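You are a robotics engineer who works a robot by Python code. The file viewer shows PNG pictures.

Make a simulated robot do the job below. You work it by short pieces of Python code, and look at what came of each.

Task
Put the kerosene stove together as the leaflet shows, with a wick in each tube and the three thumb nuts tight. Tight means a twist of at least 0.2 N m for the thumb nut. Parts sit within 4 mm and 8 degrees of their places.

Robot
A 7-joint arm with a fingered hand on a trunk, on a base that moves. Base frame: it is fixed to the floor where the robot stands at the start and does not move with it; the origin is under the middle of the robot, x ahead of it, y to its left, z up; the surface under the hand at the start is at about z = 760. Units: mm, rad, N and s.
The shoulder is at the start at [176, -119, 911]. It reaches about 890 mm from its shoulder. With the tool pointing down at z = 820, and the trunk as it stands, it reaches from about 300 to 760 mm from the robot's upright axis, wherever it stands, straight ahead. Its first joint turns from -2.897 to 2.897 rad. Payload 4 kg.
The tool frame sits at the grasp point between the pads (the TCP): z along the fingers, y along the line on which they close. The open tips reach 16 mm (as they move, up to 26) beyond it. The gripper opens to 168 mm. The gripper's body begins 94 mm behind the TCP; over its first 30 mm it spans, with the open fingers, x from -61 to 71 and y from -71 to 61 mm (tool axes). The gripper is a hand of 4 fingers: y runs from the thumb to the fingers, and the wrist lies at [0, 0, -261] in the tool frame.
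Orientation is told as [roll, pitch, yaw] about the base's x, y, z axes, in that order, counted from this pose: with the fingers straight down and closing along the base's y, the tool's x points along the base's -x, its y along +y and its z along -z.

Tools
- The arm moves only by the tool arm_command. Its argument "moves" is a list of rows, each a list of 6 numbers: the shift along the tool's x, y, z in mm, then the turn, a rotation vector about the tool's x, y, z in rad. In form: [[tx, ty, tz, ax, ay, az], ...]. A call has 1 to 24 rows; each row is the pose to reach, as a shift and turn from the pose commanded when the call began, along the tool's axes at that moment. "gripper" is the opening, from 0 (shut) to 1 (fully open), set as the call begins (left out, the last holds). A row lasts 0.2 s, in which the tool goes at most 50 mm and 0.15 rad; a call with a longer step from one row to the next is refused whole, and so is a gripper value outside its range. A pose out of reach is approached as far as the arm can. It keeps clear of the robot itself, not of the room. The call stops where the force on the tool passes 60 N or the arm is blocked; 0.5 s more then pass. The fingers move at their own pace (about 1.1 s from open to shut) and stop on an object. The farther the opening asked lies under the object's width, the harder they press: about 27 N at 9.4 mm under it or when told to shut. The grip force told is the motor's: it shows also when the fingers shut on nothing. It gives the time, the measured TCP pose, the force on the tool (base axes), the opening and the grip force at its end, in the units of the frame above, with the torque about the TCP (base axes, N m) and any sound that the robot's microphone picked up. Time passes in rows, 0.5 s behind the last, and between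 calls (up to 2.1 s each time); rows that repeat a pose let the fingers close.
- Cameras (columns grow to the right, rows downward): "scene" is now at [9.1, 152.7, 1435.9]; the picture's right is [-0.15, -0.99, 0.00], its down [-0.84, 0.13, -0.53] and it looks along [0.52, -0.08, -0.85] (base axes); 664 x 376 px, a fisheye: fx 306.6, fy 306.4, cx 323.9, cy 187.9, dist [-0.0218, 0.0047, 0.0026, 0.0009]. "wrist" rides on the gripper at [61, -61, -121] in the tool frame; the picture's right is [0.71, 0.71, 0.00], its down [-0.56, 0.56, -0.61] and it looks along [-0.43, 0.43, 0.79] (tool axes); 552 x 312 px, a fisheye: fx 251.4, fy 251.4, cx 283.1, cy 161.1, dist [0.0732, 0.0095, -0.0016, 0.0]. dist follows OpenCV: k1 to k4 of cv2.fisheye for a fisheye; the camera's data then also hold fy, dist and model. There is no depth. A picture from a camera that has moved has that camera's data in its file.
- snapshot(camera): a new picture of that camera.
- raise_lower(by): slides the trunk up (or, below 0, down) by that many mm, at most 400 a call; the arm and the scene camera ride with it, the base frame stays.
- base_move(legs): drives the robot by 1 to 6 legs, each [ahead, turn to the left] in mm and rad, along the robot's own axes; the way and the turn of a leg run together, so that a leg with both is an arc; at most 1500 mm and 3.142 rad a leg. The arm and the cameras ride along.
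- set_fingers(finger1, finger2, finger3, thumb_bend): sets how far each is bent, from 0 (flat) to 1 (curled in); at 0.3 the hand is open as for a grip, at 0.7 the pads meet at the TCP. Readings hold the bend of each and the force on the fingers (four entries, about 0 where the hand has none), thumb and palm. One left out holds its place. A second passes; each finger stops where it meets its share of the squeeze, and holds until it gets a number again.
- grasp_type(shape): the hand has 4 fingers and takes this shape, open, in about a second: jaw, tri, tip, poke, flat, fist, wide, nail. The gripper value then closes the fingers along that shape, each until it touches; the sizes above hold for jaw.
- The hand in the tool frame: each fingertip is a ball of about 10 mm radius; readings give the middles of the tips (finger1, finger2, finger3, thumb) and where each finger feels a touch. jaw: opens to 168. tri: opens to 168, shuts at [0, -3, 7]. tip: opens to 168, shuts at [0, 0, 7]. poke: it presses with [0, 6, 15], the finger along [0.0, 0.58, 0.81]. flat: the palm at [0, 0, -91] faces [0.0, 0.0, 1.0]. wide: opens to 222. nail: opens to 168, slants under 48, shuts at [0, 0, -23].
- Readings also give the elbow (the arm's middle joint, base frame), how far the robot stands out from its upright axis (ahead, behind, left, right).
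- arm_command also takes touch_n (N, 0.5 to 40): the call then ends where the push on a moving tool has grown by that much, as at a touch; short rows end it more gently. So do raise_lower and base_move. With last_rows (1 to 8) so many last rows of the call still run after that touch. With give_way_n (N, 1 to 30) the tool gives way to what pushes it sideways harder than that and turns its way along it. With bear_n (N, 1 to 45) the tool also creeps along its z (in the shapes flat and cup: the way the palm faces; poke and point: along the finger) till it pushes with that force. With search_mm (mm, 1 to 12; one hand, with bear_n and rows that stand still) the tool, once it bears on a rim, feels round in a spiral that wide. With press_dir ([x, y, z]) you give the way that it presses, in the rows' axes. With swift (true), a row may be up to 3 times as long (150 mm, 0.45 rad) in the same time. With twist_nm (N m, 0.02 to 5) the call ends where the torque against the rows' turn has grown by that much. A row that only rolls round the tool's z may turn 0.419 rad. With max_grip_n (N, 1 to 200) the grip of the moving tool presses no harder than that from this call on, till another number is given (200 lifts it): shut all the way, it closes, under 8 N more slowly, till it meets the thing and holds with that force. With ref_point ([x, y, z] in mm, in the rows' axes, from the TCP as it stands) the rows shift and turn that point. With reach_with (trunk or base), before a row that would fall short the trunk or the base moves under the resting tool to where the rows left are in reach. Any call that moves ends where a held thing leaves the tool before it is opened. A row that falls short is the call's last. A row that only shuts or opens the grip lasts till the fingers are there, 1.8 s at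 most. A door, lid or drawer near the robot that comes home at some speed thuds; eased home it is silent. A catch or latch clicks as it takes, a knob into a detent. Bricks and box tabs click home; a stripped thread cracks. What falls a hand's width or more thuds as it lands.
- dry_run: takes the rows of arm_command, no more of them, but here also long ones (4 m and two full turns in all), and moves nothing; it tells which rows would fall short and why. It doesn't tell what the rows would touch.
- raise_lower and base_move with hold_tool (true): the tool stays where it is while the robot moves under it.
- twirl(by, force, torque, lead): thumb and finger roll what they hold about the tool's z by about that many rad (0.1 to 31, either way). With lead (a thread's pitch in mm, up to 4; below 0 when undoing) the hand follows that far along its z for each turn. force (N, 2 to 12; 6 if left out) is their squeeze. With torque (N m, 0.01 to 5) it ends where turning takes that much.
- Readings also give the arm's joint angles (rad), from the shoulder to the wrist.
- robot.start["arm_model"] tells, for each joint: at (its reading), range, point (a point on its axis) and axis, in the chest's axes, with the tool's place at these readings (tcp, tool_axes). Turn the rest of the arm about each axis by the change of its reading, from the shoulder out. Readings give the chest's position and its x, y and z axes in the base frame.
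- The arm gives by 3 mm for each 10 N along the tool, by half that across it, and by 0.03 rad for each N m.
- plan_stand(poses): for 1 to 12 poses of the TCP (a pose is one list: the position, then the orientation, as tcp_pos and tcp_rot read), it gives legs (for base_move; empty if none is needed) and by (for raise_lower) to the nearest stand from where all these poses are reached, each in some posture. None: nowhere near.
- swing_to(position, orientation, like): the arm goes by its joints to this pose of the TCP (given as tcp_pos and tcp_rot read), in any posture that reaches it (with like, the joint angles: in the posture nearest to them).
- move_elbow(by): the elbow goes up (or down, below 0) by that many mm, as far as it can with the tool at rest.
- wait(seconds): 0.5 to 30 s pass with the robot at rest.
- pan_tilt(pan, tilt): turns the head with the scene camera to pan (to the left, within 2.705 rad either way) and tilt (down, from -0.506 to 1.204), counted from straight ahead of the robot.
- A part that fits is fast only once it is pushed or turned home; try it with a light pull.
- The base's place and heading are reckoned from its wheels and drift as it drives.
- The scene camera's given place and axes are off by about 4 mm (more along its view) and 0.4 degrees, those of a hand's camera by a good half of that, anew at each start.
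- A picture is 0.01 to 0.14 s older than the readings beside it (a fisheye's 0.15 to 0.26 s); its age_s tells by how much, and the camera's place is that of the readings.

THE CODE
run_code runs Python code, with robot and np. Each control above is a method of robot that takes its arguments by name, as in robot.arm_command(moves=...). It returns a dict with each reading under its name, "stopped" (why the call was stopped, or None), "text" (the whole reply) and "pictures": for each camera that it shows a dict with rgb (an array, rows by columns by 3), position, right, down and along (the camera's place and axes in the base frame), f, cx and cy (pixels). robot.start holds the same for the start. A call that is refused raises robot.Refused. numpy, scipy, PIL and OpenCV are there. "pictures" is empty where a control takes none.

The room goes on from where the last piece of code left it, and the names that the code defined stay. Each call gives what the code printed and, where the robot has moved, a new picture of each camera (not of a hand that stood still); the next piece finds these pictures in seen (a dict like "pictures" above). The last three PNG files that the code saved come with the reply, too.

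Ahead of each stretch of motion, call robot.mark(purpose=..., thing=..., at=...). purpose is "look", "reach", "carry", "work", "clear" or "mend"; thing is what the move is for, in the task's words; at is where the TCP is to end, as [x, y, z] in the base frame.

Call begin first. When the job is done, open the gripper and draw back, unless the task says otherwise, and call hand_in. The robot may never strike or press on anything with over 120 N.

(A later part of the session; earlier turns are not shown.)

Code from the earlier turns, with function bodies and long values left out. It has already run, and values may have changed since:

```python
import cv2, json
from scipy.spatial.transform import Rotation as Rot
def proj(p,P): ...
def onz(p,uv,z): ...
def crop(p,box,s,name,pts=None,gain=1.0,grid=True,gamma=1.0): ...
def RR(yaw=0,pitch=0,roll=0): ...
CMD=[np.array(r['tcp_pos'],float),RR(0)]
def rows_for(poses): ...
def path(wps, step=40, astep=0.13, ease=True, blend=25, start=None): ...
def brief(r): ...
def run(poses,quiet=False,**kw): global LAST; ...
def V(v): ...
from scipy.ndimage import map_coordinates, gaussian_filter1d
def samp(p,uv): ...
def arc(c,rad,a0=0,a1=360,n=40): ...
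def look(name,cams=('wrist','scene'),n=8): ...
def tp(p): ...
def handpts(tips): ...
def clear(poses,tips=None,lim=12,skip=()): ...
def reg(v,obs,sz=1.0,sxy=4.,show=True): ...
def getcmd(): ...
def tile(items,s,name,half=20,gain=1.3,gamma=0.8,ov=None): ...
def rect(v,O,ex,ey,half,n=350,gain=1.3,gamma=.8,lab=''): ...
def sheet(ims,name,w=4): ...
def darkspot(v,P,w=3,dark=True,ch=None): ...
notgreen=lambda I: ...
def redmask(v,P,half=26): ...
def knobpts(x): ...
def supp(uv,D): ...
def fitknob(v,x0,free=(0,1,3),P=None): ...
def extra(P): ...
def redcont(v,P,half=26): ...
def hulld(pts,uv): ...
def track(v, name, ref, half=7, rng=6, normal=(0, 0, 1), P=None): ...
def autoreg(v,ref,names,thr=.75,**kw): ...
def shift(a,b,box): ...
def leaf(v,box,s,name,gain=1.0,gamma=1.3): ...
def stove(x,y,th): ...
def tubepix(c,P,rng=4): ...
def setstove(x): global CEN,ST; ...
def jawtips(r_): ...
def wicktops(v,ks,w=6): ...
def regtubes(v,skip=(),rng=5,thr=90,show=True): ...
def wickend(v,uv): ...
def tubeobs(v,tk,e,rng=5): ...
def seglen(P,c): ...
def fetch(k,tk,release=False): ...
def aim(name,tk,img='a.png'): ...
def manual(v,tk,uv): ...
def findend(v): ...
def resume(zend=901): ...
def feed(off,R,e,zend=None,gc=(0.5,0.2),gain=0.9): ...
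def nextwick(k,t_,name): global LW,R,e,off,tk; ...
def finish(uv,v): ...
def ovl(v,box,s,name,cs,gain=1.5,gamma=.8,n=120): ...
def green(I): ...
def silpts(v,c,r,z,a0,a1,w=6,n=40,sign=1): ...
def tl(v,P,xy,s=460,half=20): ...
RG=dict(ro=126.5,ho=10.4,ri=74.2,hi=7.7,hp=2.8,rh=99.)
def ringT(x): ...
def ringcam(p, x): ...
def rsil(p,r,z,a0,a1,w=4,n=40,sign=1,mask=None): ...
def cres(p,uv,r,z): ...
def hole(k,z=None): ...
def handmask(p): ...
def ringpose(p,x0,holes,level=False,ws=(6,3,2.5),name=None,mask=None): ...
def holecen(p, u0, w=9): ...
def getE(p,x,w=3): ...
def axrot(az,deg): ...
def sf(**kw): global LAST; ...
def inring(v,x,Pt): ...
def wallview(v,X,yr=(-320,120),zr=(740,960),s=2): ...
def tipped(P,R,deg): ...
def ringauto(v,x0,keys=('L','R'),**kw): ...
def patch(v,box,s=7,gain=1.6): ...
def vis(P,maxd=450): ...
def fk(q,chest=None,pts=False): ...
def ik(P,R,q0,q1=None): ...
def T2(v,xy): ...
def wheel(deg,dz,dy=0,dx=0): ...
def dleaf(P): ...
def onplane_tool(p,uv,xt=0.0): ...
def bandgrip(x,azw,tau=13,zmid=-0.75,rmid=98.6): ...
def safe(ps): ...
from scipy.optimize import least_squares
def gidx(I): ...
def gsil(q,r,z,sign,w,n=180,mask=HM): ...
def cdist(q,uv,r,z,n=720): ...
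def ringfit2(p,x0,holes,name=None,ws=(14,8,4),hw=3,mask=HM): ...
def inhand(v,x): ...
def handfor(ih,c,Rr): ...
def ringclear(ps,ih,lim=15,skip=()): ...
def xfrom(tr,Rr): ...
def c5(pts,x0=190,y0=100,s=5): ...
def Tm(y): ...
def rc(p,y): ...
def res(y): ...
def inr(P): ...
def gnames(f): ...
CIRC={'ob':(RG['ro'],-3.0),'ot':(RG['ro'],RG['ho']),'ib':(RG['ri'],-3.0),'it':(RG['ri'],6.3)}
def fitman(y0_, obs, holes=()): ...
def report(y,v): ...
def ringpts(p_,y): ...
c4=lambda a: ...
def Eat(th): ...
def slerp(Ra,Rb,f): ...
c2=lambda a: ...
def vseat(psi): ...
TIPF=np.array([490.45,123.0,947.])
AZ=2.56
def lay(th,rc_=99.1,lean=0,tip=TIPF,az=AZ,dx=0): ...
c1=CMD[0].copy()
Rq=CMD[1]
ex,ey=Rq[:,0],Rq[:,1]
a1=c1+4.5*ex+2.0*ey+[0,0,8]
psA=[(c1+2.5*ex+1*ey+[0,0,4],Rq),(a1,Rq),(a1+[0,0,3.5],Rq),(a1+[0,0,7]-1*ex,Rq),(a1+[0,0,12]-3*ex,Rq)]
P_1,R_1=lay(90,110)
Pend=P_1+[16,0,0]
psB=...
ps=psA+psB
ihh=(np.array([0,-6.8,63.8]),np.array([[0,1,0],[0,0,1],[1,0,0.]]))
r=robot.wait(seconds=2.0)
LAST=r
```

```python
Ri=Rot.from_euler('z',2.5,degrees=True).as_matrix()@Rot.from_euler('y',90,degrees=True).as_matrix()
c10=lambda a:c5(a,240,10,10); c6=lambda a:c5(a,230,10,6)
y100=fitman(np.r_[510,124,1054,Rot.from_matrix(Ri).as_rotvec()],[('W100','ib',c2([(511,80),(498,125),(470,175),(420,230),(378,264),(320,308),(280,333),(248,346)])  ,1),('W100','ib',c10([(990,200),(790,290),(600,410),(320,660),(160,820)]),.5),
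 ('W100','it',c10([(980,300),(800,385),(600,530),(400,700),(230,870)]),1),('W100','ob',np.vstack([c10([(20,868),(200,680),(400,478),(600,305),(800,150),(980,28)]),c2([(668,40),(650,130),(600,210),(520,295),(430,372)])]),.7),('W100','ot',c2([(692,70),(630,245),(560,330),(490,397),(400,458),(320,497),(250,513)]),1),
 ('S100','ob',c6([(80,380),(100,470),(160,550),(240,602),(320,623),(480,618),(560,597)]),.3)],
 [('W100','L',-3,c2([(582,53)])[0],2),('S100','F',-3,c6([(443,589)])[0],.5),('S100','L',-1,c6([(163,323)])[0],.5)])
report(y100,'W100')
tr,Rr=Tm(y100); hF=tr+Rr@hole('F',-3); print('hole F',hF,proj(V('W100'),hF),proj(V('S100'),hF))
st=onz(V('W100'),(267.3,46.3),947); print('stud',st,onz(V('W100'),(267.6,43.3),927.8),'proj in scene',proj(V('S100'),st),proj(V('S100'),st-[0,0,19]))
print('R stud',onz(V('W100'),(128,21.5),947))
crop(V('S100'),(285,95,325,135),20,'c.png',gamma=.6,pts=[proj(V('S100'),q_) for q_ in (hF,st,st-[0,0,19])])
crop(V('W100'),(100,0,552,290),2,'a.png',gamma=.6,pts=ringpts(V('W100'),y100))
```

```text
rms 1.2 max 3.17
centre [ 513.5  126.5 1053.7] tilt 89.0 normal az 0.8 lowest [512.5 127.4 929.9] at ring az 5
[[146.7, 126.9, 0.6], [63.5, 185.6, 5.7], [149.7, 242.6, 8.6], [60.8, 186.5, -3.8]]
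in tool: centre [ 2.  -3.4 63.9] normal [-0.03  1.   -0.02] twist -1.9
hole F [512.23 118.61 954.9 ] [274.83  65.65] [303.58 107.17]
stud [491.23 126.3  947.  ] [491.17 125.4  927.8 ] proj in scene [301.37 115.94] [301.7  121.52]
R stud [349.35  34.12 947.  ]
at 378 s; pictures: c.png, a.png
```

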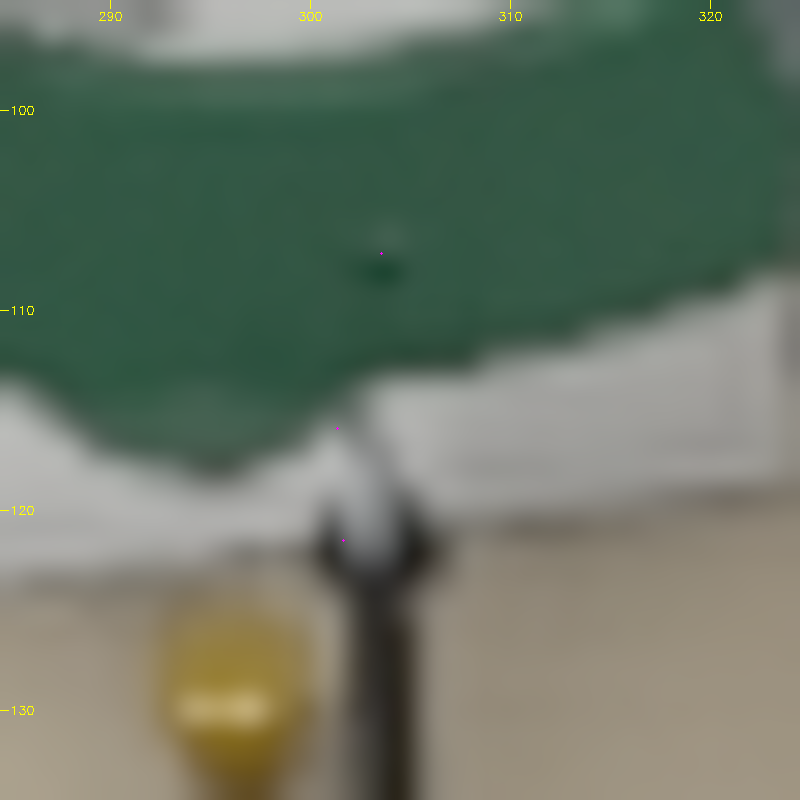

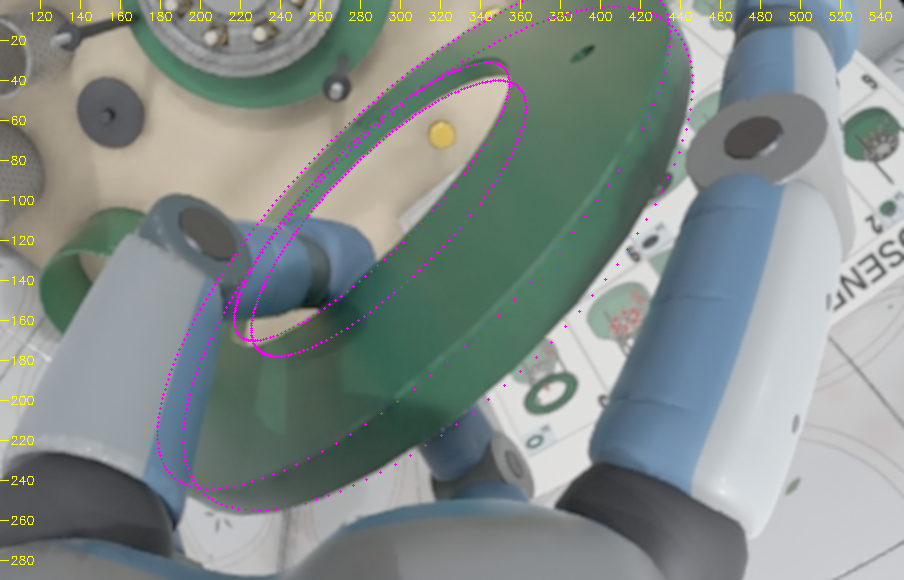

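```python
def ringhit(o,P_):
    # is the ray from o to the points P_ (ring frame) blocked by the ring itself
    d=P_-o; L=np.linalg.norm(d,axis=1); d=d/L[:,None]; out=np.zeros(len(P_),bool)
    for s_ in np.r_[np.arange(1.5,30,.75),np.arange(30,260,1.5)]:
        Q=P_-d*s_; rr=np.hypot(Q[:,0],Q[:,1]); top=np.where(rr>RG['ro']-2.5,RG['ho'],np.where(rr<RG['ri']+2,6.3,RG['hp']))
        out|=(s_<L)&(rr>RG['ri']+.15)&(rr<RG['ro']-.15)&(Q[:,2]>-2.85)&(Q[:,2]<top-.15)
    return out
def silpts(q,key,n=160):
    r_k,z_k=CIRC[key]; A_=arc([0,0,z_k],r_k,0,360,n)[:-1]; o=q['position']; vis_=~ringhit(o,A_)
    er_=np.c_[A_[:,:2]/r_k,np.zeros(len(A_))]*(1 if key[0]=='o' else -1); ez_=np.array([0,0,1. if key[1]=='t' else -1.]); dv=o-A_
    f1=(dv*er_).sum(1)>0; f2=dv@ez_>0; return A_,vis_&(f1!=f2),er_+ez_
def edgefit(v,y0_,mask,holes=(),ws=(5,3,2),name=None,extra=None):
    p_=V(v); y=np.array(y0_[:6],float)
    for w in ws:
        q=rc(p_,y); obs=[]
        for key in CIRC:
            A_,m,out_=silpts(q,key); uv=proj(q,A_); t_=np.roll(uv,-1,0)-np.roll(uv,1,0); t_/=np.linalg.norm(t_,axis=1,keepdims=True); nn=np.stack([t_[:,1],-t_[:,0]],1); nn*=np.sign(((proj(q,A_+out_*.5)-uv)*nn).sum(1))[:,None]
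            s_=np.arange(-w-2,w+2.01,.2); S_=uv[:,None]+nn[:,None]*s_[None,:,None]; I_=samp(p_,S_); E=[]
            for i in np.where(m)[0]:
                if not(4<uv[i,0]<mask.shape[1]-4 and 4<uv[i,1]<mask.shape[0]-4) or mask[int(uv[i,1]),int(uv[i,0])]: continue
                G=gaussian_filter1d(I_[i]@np.array([.6,.3,.1]),3,order=1)*5; j=10+G[10:-10].argmax()
                if G[j]>7 and 10<j<len(s_)-11 and I_[i,max(j-10,0),1]>I_[i,max(j-10,0),0]-2: E.append(S_[i,j])
            if len(E): obs.append((key,np.array(E)))
        def f(y):
            q=rc(p_,y); o=[cdist(q,E,*CIRC[k]) for k,E in obs]+[wt*(proj(rc(V(vv),y),hole(k,z)).ravel()-np.array(u)) for vv,k,z,u,wt in holes]
            o.append(0.3*Rot.from_matrix(Tm(y0_)[1].T@Tm(y)[1]).as_rotvec()[2:]); return np.concatenate(o)
        s=least_squares(f,y,x_scale=[1,1,1,.01,.01,.01],loss='soft_l1',f_scale=.5); y=s.x
    print({k:len(E) for k,E in obs},'med',np.median(np.abs(s.fun)).round(2),'holes',s.fun[-1-2*len(holes):-1].round(1))
    if name: crop(p_,(100,0,552,290),2,name,gamma=.6,pts=np.vstack([E for k,E in obs]+[proj(rc(p_,y),arc(hole(k,-3 if rc(p_,y)['position'][2]<0 else 2.6),4.15,0,360,12)) for k in 'FLR']))
    return y
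HM2=np.zeros((312,552),np.uint8)
for poly in ([(462,0),(535,0),(535,140),(490,280),(480,312),(385,312),(392,210),(430,120),(440,65),(462,45)],
             [(165,100),(200,92),(215,106),(275,106),(292,128),(275,155),(215,166),(195,250),(190,312),(60,312),(100,220)],
             [(300,210),(340,195),(372,235),(372,255),(310,255)],[(190,276),(250,272),(280,252),(340,244),(400,240),(480,250),(480,312),(190,312)]):
    cv2.fillPoly(HM2,[np.array(poly,np.int32)],1)
uL=holecen(V('W100'),(390.7,26.2),8); print(uL)
y100=edgefit('W100',y100,HM2,[('W100','L',-3,uL,2)],name='a.png'); report(y100,'W100')
tr,Rr=Tm(y100); hF=tr+Rr@hole('F',-3); print('hole F',hF,proj(V('W100'),hF),proj(V('S100'),hF),'L in scene',proj(V('S100'),tr+Rr@hole('L',0)))
crop(V('W100'),(262,45,298,81),25,'b.png',gamma=.6,pts=proj(rc(V('W100'),y100),arc(hole('F',-3),4.15,0,360,16)))
```

```text
[nan nan]
Traceback (most recent call last):
  File "code193", line 37, in <module>
    y100=edgefit('W100',y100,HM2,[('W100','L',-3,uL,2)],name='a.png'); report(y100,'W100')
  File "code193", line 27, in edgefit
    s=least_squares(f,y,x_scale=[1,1,1,.01,.01,.01],loss='soft_l1',f_scale=.5); y=s.x
ValueError: Residuals are not finite in the initial point.
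at 378 s; pictures: none, as the robot has not moved
```

```python
def darkcen(p_,u0,w=7):
    u=np.array(u0,float)
    for _ in range(3):
        g=np.arange(-w,w+.01,.25); X,Y=np.meshgrid(g+u[0],g+u[1]); I_=samp(p_,np.stack([X,Y],-1))[...,1]; rr=np.hypot(X-u[0],Y-u[1]); bg=np.median(I_[(rr>w*.85)&(rr<w)]); D=np.abs(I_-bg); m=(D>0.35*D[rr<w*.9].max())&(rr<w*.9); u=np.array([X[m].mean(),Y[m].mean()])
    return u
uL=darkcen(V('W100'),(390.7,26.2),9); print(uL)
y100=edgefit('W100',y100,HM2,[('W100','L',-3,uL,2)],name='a.png'); report(y100,'W100')
tr,Rr=Tm(y100); hF=tr+Rr@hole('F',-3); print('hole F',hF,proj(V('W100'),hF),proj(V('S100'),hF),'L in scene',proj(V('S100'),tr+Rr@hole('L',0)))
crop(V('W100'),(262,45,298,81),25,'b.png',gamma=.6,pts=proj(rc(V('W100'),y100),arc(hole('F',-3),4.15,0,360,16)))
```

```text
[391.65  26.03]
{'ob': 40, 'ot': 39, 'ib': 46, 'it': 55} med 0.47 holes [-2. -0.]
centre [ 512.5  126.5 1055.5] tilt 88.5 normal az 1.6 lowest [512.8 126.4 931.7] at ring az 2
[[145.6, 123.8, 4.1], [61.6, 183.3, 7.3], [148.9, 240.8, 8.5], [59.0, 184.1, -2.3]]
in tool: centre [ 2.1 -4.4 62.1] normal [-0.02  1.   -0.03] twist -1.1
hole F [512.22 122.93 956.44] [277.59  63.55] [301.74 106.9 ] L in scene [254.74  62.36]
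at 378 s; pictures: a.png, b.png
```

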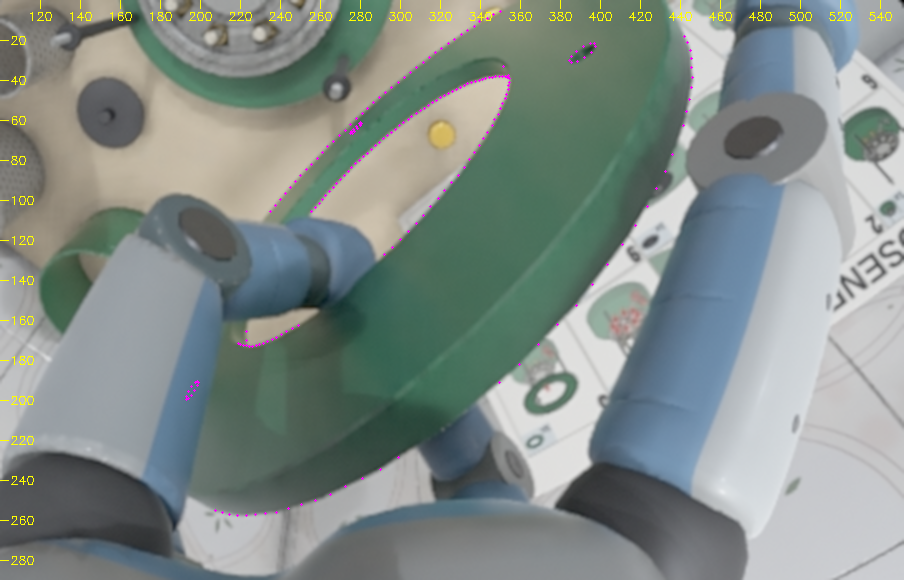

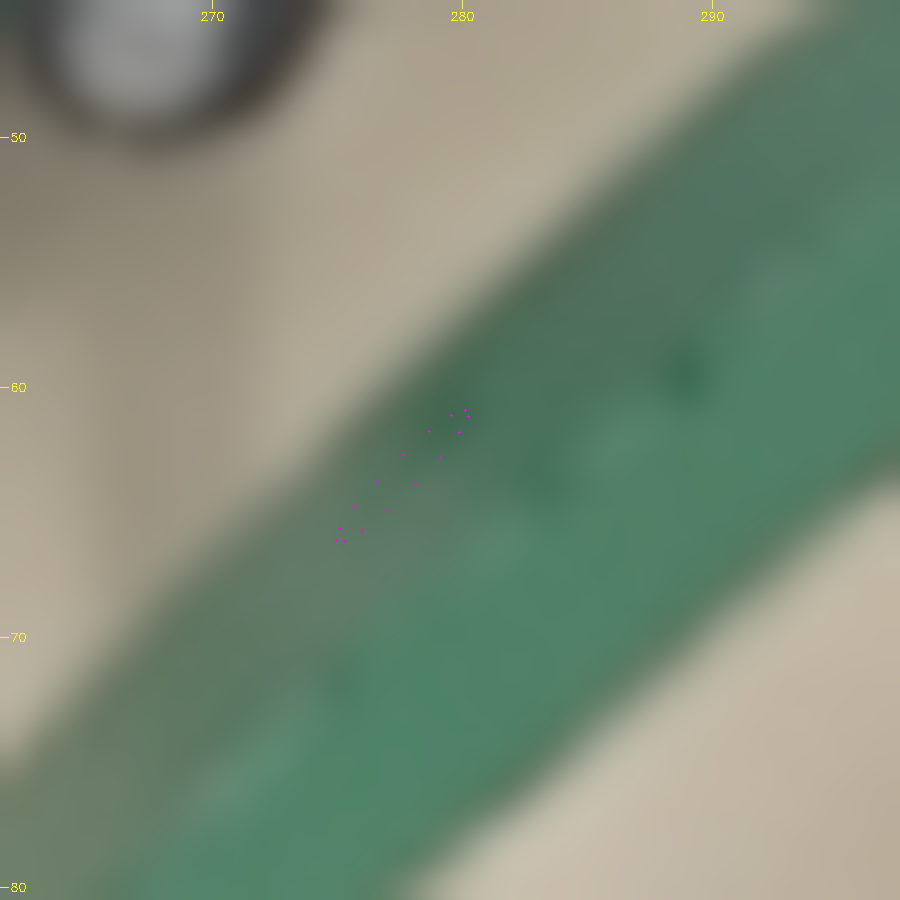

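```python
OFFL=np.array([-2.0,3.1,0.])
def L_(th,r=108): P_,R_=lay(th,r); return P_+OFFL,R_
c1=CMD[0].copy(); Rq=CMD[1]
w0=L_(90,110)
ps=path([(w0[0]+[9,0.4,0],Rq),w0]+[L_(th,110-(90-th)*2/35) for th in (85,80,75,70,65,60,55)],step=9,blend=5)
print(len(ps),ps[-1][0])
if safe(ps):
    robot.mark(purpose='carry',thing='top ring',at=[297,118,903])
    r=run(ps+[ps[-1]]*2); print(r['fingertips'])
    look('101',n=3)
    crop(V('W101'),(100,0,552,290),2,'a.png',gamma=.6)
    crop(V('S101'),(220,20,400,200),5,'c.png',gamma=.6)
```

```text
16 [ 394.55  121.9  1089.45]
t=381.9 stop=None pos=[392.3, 122.1, 1087.6] rot=[  0.2  -0.3 -87.3] F=[0.1, 0.1, -3.6] T=[0.01, -0.02, -0.01] w=113.2 gf=0.1 ff=[0.0, 0.1, 0.0, 0.0, 0.5, 0.0] | mean force=[0.82, 0.28, -2.78] | touch=[None, None, None, [-0.1, -15.8, -19.8]] | joints allow a turn about the tool's z of=[3.142, -3.665] | stops so far=1, the hardest at 73 N
   cmd-meas [ 2.25 -0.2   1.85] q [-0.391, 0.117, -0.361, 1.747, -0.031, 1.752, 0.258] elbow [129.2, 48.7, 1259.7] chest z 1001.7
[[125.5, 0.0, -15.2], [0.6, 1.9, -1.5], [-125.9, -0.6, -15.3], [-0.2, -8.2, 3.2]]
101 cmd [ 394.55  121.9  1089.45] read [ 392.3  122.1 1087.6] cam [ 391.76  122.19 1087.46] [  0.15  -0.28 -87.29]
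at 382 s; pictures: scene, wrist, a.png, c.png
```

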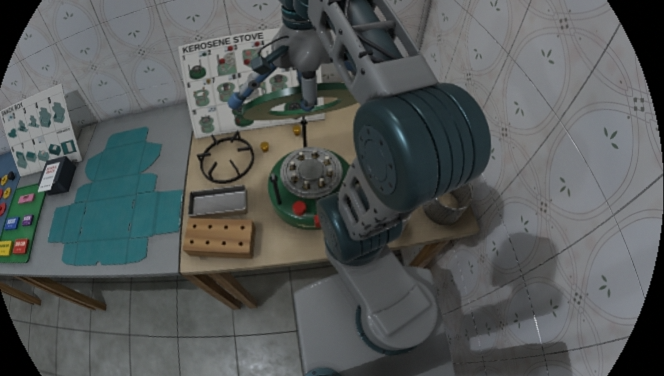

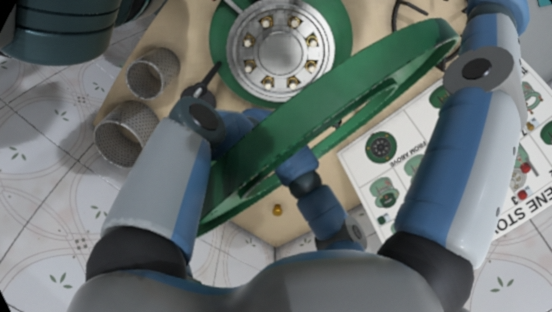

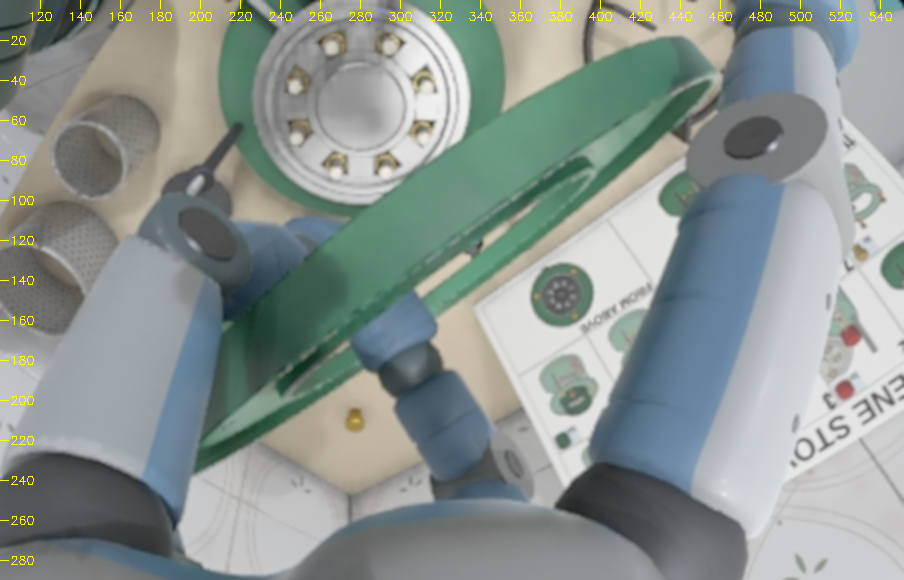

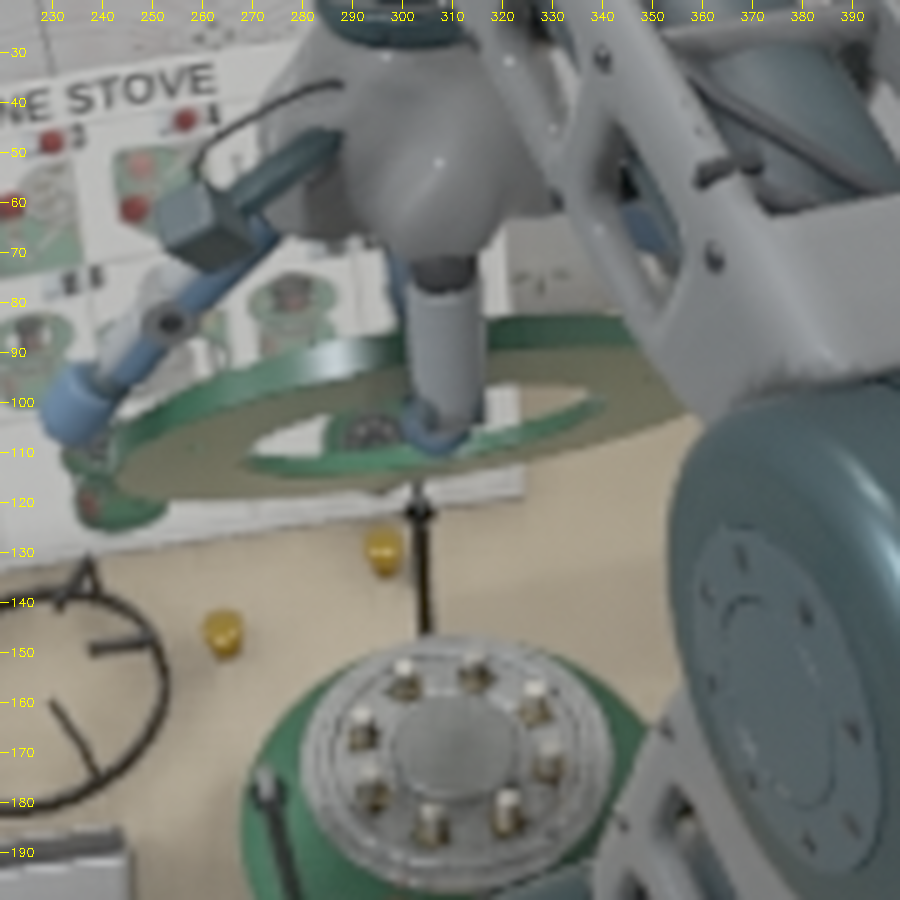

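```python
def yfrom(th,hFp,az=2.56,spin=-2,roll=0):
    Rr=Rot.from_euler('z',az,degrees=True).as_matrix()@Rot.from_euler('y',th,degrees=True).as_matrix()@Rot.from_euler('x',roll,degrees=True).as_matrix()@Rot.from_euler('z',spin,degrees=True).as_matrix()
    return np.r_[np.array(hFp)-Rr@hole('F',-3),Rot.from_matrix(Rr).as_rotvec()]
SOFF=np.array([1.5,0.4])
cs=lambda a:c5(a,220,20,5)-SOFF
y101=fitman(yfrom(55,[488,126,954]),[('W101','ob',c2([(225,322),(300,265),(360,215),(430,163),(520,107),(600,62),(660,39)]),1),('W101','ot',c2([(200,472),(280,420),(350,375),(440,315),(520,262),(600,205),(680,135)]),1),
  ('S101','ob',cs([(114,478),(160,496),(260,497),(340,493),(480,472),(560,453),(640,430),(250,400),(340,376),(520,350),(620,345)]),.5),('S101','ot',cs([(170,395),(260,357),(360,335),(520,316),(620,316)]),.5),('S101','ib',cs([(246,460),(300,428),(380,403),(520,385),(602,397),(540,437),(330,477)]),.5)])
report(y101,'W101')
HM3=HM2.copy(); cv2.fillPoly(HM3,[np.array([(270,165),(308,140),(325,170),(360,230),(310,250),(280,195)],np.int32)],1)
y101=edgefit('W101',y101,HM3,name='a.png',ws=(3,2)); report(y101,'W101')
def studin(y,st_):
    tr,Rr=Tm(y); Q=(np.array(st_)-tr)@Rr; return Q.round(1)
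p=V('W101'); print('stud R',onz(p,c2([(196,186)])[0],947))
print('stud in ring frame',studin(y101,[491.2,126,947]),'roll',np.degrees(np.arcsin(Tm(y101)[1][:,2]@[-np.sin(.0447),np.cos(.0447),0])))
crop(V('S101'),(280,100,330,130),20,'c.png',gamma=.6)
crop(p,(310,100,370,150),16,'b.png',gamma=.6,pts=np.vstack([proj(rc(p,y101),arc(hole('F',2.6),4.15,0,360,16)),proj(p,[491.2,126,947])]))
```

```text
rms 0.74 max 2.06
centre [ 429.2  127.4 1041.7] tilt 53.8 normal az 1.9 lowest [499.8 129.  940. ] at ring az 3
[[141.3, 123.9, 3.8], [59.3, 186.5, -0.9], [148.0, 244.5, 7.0], [61.5, 187.3, -11.8]]
in tool: centre [ 3.6 37.5 45.8] normal [-0.01  0.81 -0.59] twist -0.8
{'ob': 20, 'ot': 67, 'ib': 33, 'it': 34} med 0.38 holes []
centre [ 428.1  123.5 1041.6] tilt 54.3 normal az 3.1 lowest [497.9 126.2 939.3] at ring az 352
[[144.2, 111.5, 6.4], [58.6, 171.3, -0.3], [144.5, 232.5, 5.4], [60.6, 172.1, -11.2]]
in tool: centre [-0.2 36.2 46. ] normal [ 0.    0.81 -0.58] twist 0.1
stud R [344.91  36.54 947.  ]
stud in ring frame [112.6 -15.8  -3.9] roll 0.41492328006071194
at 382 s; pictures: a.png, c.png, b.png
```

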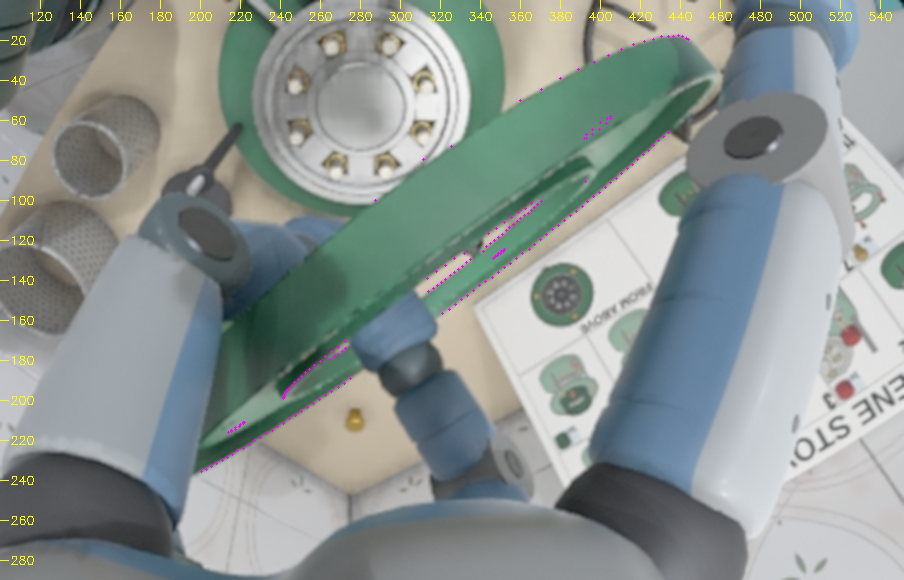

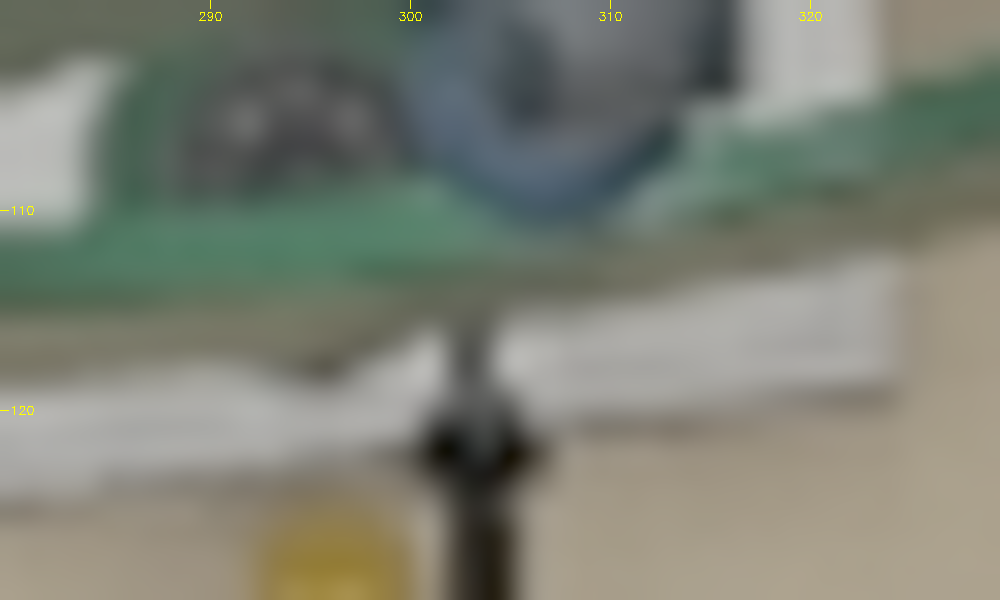

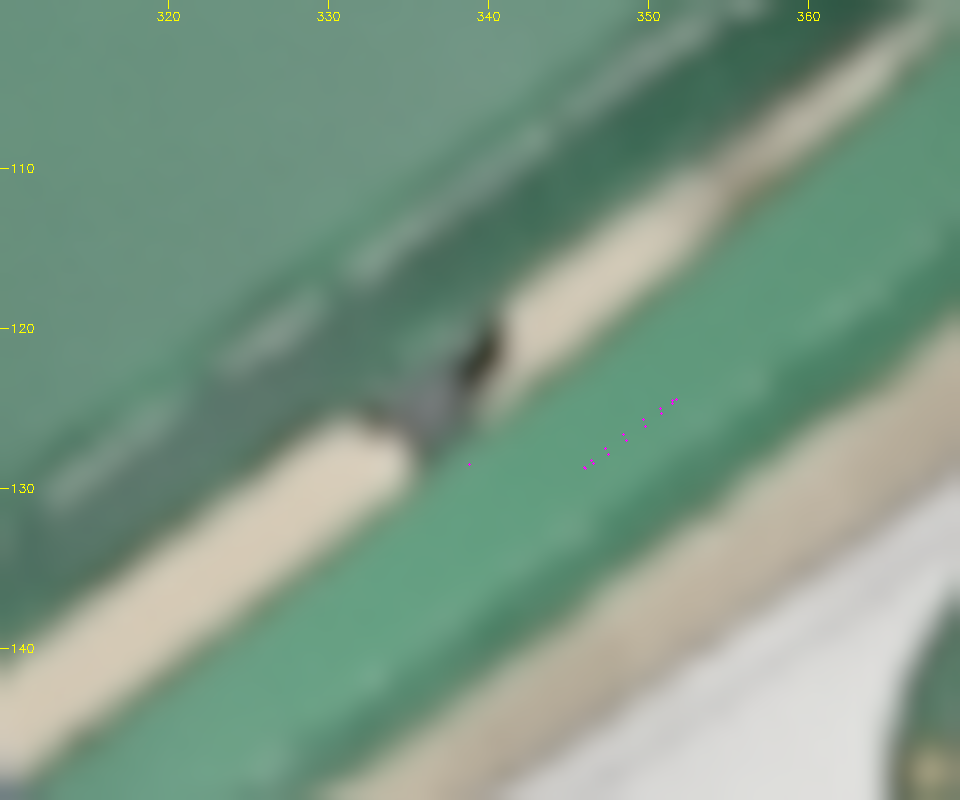

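```python
OFFL=np.array([-1.0,2.8,0.])
ps=path([L_(52,104),L_(49,97),L_(46,91),L_(42,89)],step=5,blend=3)
print(len(ps),ps[-1][0])
if safe(ps):
    r=run(ps+[ps[-1]]*2); print(r['fingertips'])
    look('102',n=3)
    crop(V('W102'),(100,0,552,290),2,'a.png',gamma=.6)
    crop(V('S102'),(220,50,400,200),5,'c.png',gamma=.6)
    crop(V('W102'),(320,110,400,180),12,'b.png',gamma=.6)
```

```text
11 [ 374.67  120.67 1048.33]
t=384.5 stop=None pos=[372.5, 120.9, 1045.4] rot=[  0.3  -0.3 -87.3] F=[-1.5, 0.2, -0.1] T=[0.04, -0.08, 0.0] w=113.2 gf=0.6 ff=[0.0, 0.0, 0.0, 0.0, 1.2, 0.1] | mean force=[-1.88, 0.02, 0.09] | touch=[None, None, None, [4.6, -37.8, -50.2]] | joints allow a turn about the tool's z of=[3.491, -4.189] | stops so far=1, the hardest at 73 N
   cmd-meas [ 2.17 -0.23  2.93] q [-0.4, 0.14, -0.468, 1.976, -0.093, 1.63, 0.307] elbow [97.7, 45.8, 1252.9] chest z 1001.7
[[125.5, 0.0, -15.2], [0.6, 1.9, -1.5], [-125.9, -0.6, -15.3], [-0.2, -8.2, 3.2]]
102 cmd [ 374.67  120.67 1048.33] read [ 372.5  120.9 1045.4] cam [ 372.67  121.59 1045.46] [  0.2   -0.14 -87.37]
at 385 s; pictures: scene, wrist, a.png, c.png, b.png
```

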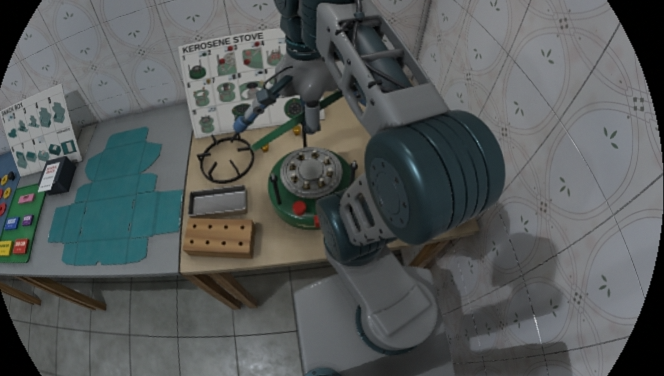

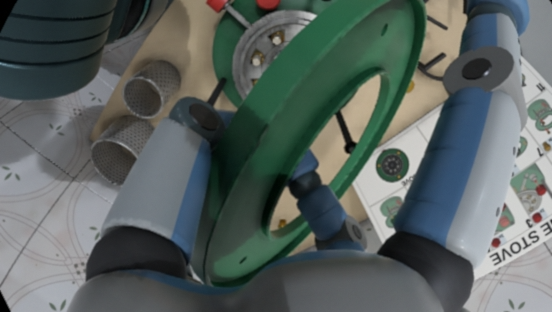

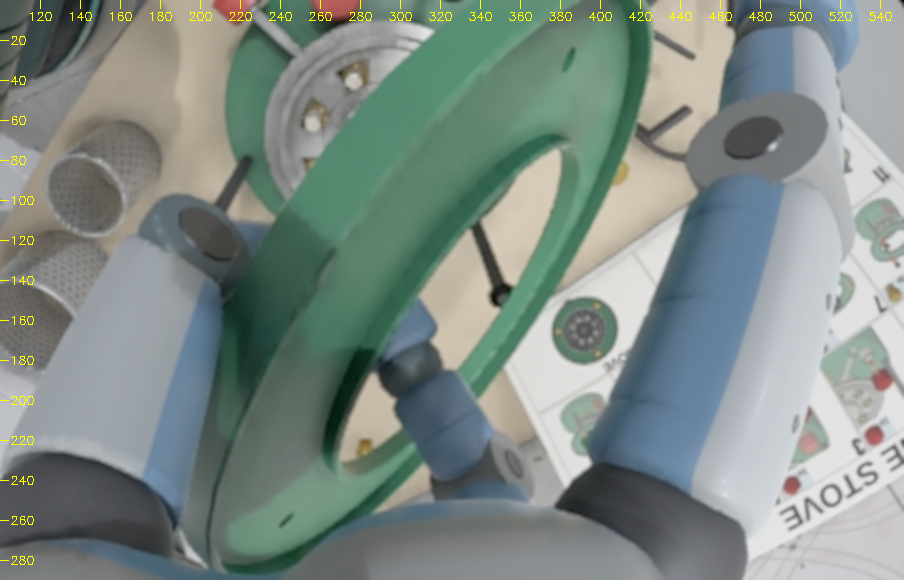

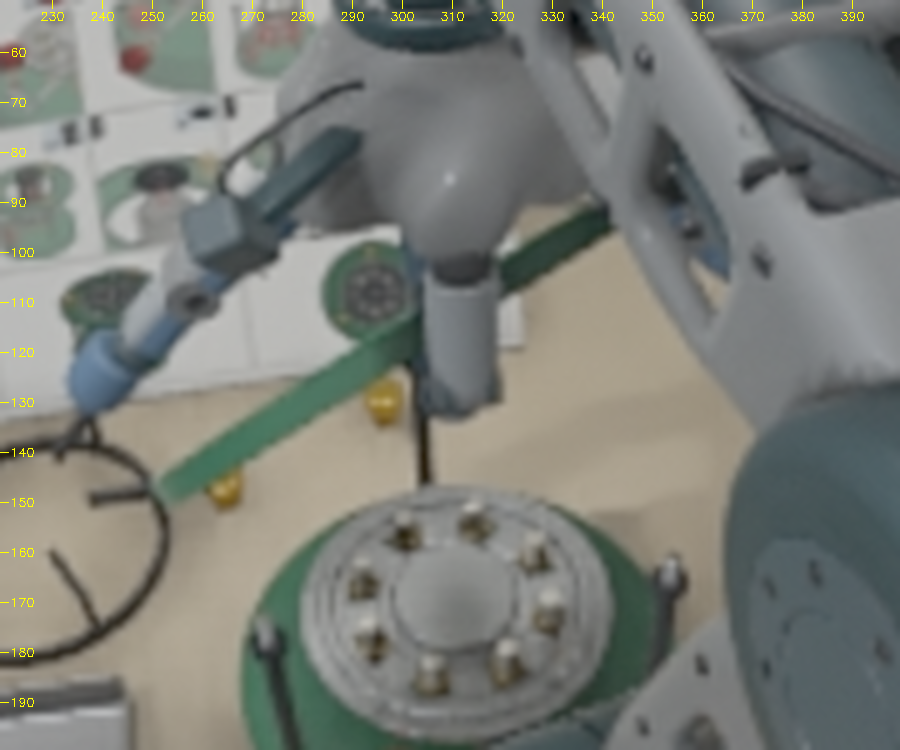

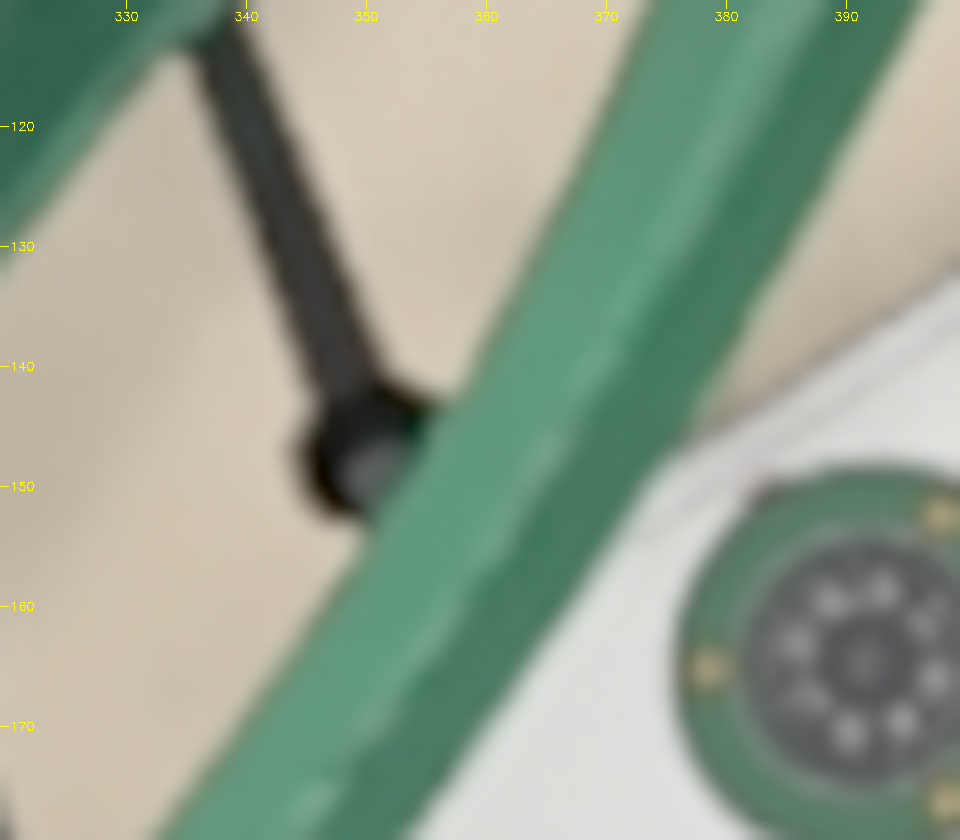

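```python
p=V('W102'); uL=darkcen(p,(384.3,29.5),9); uR=darkcen(p,(242.5,260),7); print(uL,uR)
cs=lambda a:c5(a,220,50,5)-SOFF
y102=fitman(yfrom(45,[491,126,947],roll=-20),[('W102','ob',c2([(240,262),(280,212),(330,146),(380,75),(430,8)]),1),('W102','ot',c2([(652,20),(640,120),(590,230),(520,335),(470,400),(380,505),(300,562),(240,573)]),1),('W102','ib',c2([(578,175),(545,240),(510,300),(400,432),(350,463)]),.5),('W102','it',c2([(555,147),(500,195),(430,280),(380,365),(340,450)]),1),
  ('S102','ob',cs([(172,503),(300,430),(400,372),(520,290),(600,238)]),.3)],[('W102','L',2.6,uL,2),('W102','R',2.6,uR,2)])
report(y102,'W102')
y102=edgefit('W102',y102,HM3,[('W102','L',2.6,uL,2),('W102','R',2.6,uR,2)],name='a.png',ws=(3,2)); report(y102,'W102')
cF=onz(p,(350.2,147.0),926); print('collar F',cF)
def rollof(y): return np.degrees(np.arcsin(Tm(y)[1][:,1]@[0,0,1.]))
print('stud tip in ring frame',studin(y102,[cF[0],cF[1],947]),'left side up by',rollof(y102))
tr,Rr=Tm(y102); print({k:(tr+Rr@hole(k,-3)).round(1) for k in 'FLR'})
t_,R_=tp(p); print('touch in ring',(t_+R_@np.array([4.6,-37.8,-50.2])-tr)@Rr)
```

```text
[384.15  28.62] [242.4  259.91]
rms 2.71 max 7.4
centre [ 420.   128.8 1014.6] tilt 49.8 normal az 31.3 lowest [486.8 168.3 918.2] at ring az 19
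[[130.9, 120.3, 41.8], [55.0, 180.3, -11.4], [138.2, 241.0, -50.3], [58.7, 177.2, -21.5]]
in tool: centre [ 5.1 47.5 31. ] normal [ 0.36  0.67 -0.64] twist 21.4
{'ot': 58, 'ib': 59, 'it': 32} med 0.46 holes [0.7 1.5 5.3 6.4]
centre [ 420.2  128.3 1016.4] tilt 49.8 normal az 32.3 lowest [485.8 169.6 920. ] at ring az 21
[[130.6, 120.6, 42.4], [53.9, 180.1, -12.2], [136.3, 242.0, -52.6], [57.6, 177.0, -22.3]]
in tool: centre [ 4.6 47.6 29.2] normal [ 0.38  0.67 -0.64] twist 22.1
collar F [489.5  125.59 926.  ]
stud tip in ring frame [98.1 -4.4 -1.2] left side up by -15.944430471281176
{'F': array([487.7, 128.9, 943.9]), 'L': array([ 357.5,  204.6, 1026.2]), 'R': array([ 409.4,   47.9, 1073.4])}
touch in ring [-116.49    0.74   -5.76]
at 385 s; pictures: a.png
```

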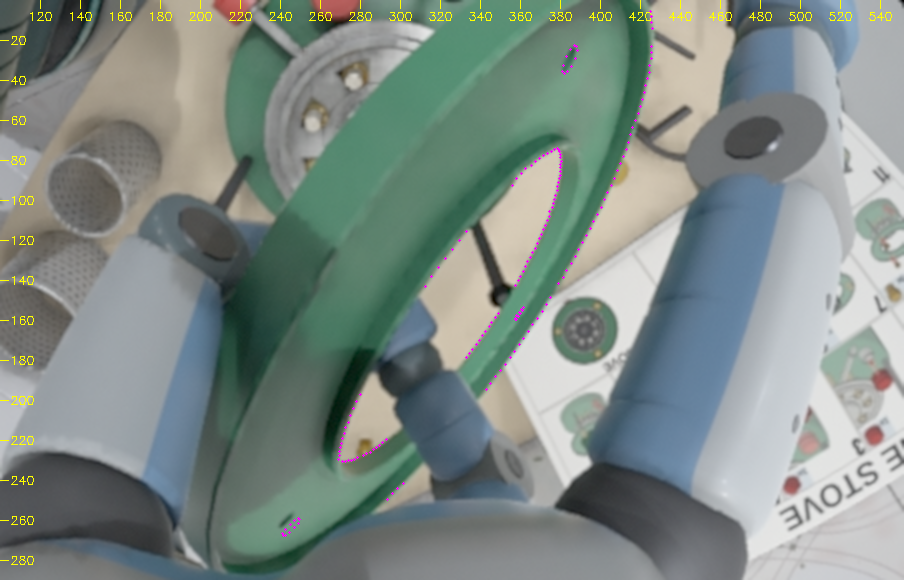

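```python
def ringdist(Q):
    rr=np.hypot(Q[:,0],Q[:,1]); out=[]
    for r1,r2,z1,z2 in ((72,123.8,-3,2.6),(121,123.8,-3,9.9),(72,74,-3,6.3)):
        out.append(np.hypot(np.maximum(np.maximum(r1-rr,rr-r2),0),np.maximum(np.maximum(z1-Q[:,2],Q[:,2]-z2),0)))
    return np.min(out,0)
def handring(P_,R_,y,tips=None):
    H_l=handpts(np.array(LAST['fingertips']) if tips is None else np.array(tips,float)); C=np.array([h[0] for h in H_l]); rad=np.array([h[1] for h in H_l]); tr,Rr=Tm(y); Q=(P_+C@R_.T-tr)@Rr; d=ringdist(Q)-rad; best={}
    for i,h in enumerate(H_l):
        if h[2] not in best or d[i]<best[h[2]][0]: best[h[2]]=(round(float(d[i]),1),round(float(np.hypot(*Q[i,:2]))),round(float(Q[i,2])))
    return best
t_,R_=tp(V('W102')); print(handring(t_,R_,y102))
for f3 in ((-109,-1.5),(-99,5),(-85,7),(-70,7)):
    print(f3,{k:v for k,v in handring(t_,R_,y102,[[125.5,0,-15],[0.6,1.9,-1.5],[f3[0],0,f3[1]],[0,-8.2,3.2]]).items() if 'f3' in k})
# roll limit at later stages: ring turns about the line from the stud to the thumb contact
for th in (42,30,20,10):
    P_,R_=L_(th,99); out=[]
    for roll in (0,-10,-20,-30,-40):
        y=yfrom(th,[490,126,945],spin=0,roll=roll); b=handring(P_+[-2,0,-2.5],R_,y); out.append((roll,min(b['f3prox'][0],b['f3dist'][0]),min(b['f1prox'][0],b['f1dist'][0])))
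    print(th,out)
```

```text
{'f1prox': (34.3, 117, 56), 'f1dist': (23.4, 134, 44), 'body': (22.6, 154, 49), 'f2prox': (32.4, 52, 46), 'f2dist': (9.3, 50, -4), 'f3prox': (-0.2, 136, -2), 'f3dist': (1.6, 136, -10), 'f4prox': (-0.7, 133, -10), 'f4dist': (9.3, 121, -25), 'cam': (62.6, 197, 49)}
(-109, -1.5) {'f3prox': (-8.1, 128, -4), 'f3dist': (-3.6, 126, -11)}
(-99, 5) {'f3prox': (-11.2, 124, -4), 'f3dist': (-3.6, 121, -12)}
(-85, 7) {'f3prox': (-7.0, 129, -4), 'f3dist': (-3.3, 128, -11)}
(-70, 7) {'f3prox': (-6.8, 129, -4), 'f3dist': (-3.2, 128, -11)}
42 [(0, 8.7, 8.3), (-10, 5.9, 16.7), (-20, 6.4, 30.3), (-30, 7.2, 47.0), (-40, 9.3, 56.1)]
30 [(0, 4.8, 4.4), (-10, 1.3, 12.2), (-20, 0.5, 24.5), (-30, 1.0, 40.1), (-40, 2.1, 56.3)]
20 [(0, 2.9, 2.5), (-10, -1.3, 10.3), (-20, -3.7, 21.8), (-30, -3.8, 36.5), (-40, -3.0, 52.8)]
10 [(0, 3.4, 3.1), (-10, -1.6, 10.8), (-20, -4.8, 21.8), (-30, -5.9, 35.3), (-40, -5.6, 50.4)]
at 385 s; pictures: none, as the robot has not moved
```

```python
STF=np.array([490.0,126.0,945.0]); DCM=np.array([2.0,-0.6,2.9])
def lay2(th,roll=0,zs=945.0,lat=0):
    u=-np.array([np.cos(np.radians(AZ)),np.sin(np.radians(AZ)),0]); T_=np.radians(th); f=np.clip(th/44.2,0,1); d=np.cos(T_)*u+np.sin(T_)*np.array([0,0,1.])
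    C=np.array([STF[0],STF[1],zs])+(222-6*f)*d+lat*np.array([-np.sin(np.radians(AZ)),np.cos(np.radians(AZ)),0]); R_=Rot.from_rotvec(-d*np.radians(roll)).as_matrix()@RR(AZ-90)
    return C-R_@np.array([0,-31-6.8*f,-41-9.2*f])+DCM,R_
print(lay2(44.2)[0],CMD[0])
ps=path([lay2(40,3),lay2(35,6),lay2(30,9),lay2(25,10)],step=7,astep=0.03,blend=4)
print(len(ps),ps[-1][0],clear(ps,lim=20))
if safe(ps):
    r=run(ps+[ps[-1]]*2,touch_n=8); print(r['fingertips'])
    look('103',n=3)
    crop(V('W103'),(100,0,552,312),2,'a.png',gamma=.6)
    crop(V('S103'),(220,70,400,220),5,'c.png',gamma=.6)
```

```text
[ 375.06  120.17 1048.29] [ 374.67  120.67 1048.33]
12 [328.85 122.82 994.46] {}
t=389.9 stop=None pos=[325.8, 123.5, 991.8] rot=[ -0.2   8.8 -91.1] F=[4.9, 1.0, -0.8] T=[0.03, 0.1, 0.05] w=112.6 gf=3.0 ff=[0.0, 4.4, 0.1, 0.0, 1.6, 0.0] | mean force=[3.53, 0.69, -0.16] | touch=[None, [-0.9, 15.3, -21.7], None, [5.7, -34.9, -36.3]] | joints allow a turn about the tool's z of=[4.363, 0.0] | stops so far=1, the hardest at 73 N
   cmd-meas [ 3.05 -0.68  2.66] q [-2.307, 2.225, 0.581, 0.937, 1.314, 1.728, -1.208] elbow [93.4, 136.8, 1200.1] chest z 1000.9
[[125.5, 0.0, -15.2], [0.2, 3.1, -0.3], [-125.9, -0.6, -15.3], [-0.2, -8.2, 3.2]]
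103 cmd [328.85 122.82 994.46] read [325.8 123.5 991.8] cam [325.34 124.27 992.15] [ -0.21   8.7  -91.12]
at 390 s; pictures: scene, wrist, a.png, c.png
```

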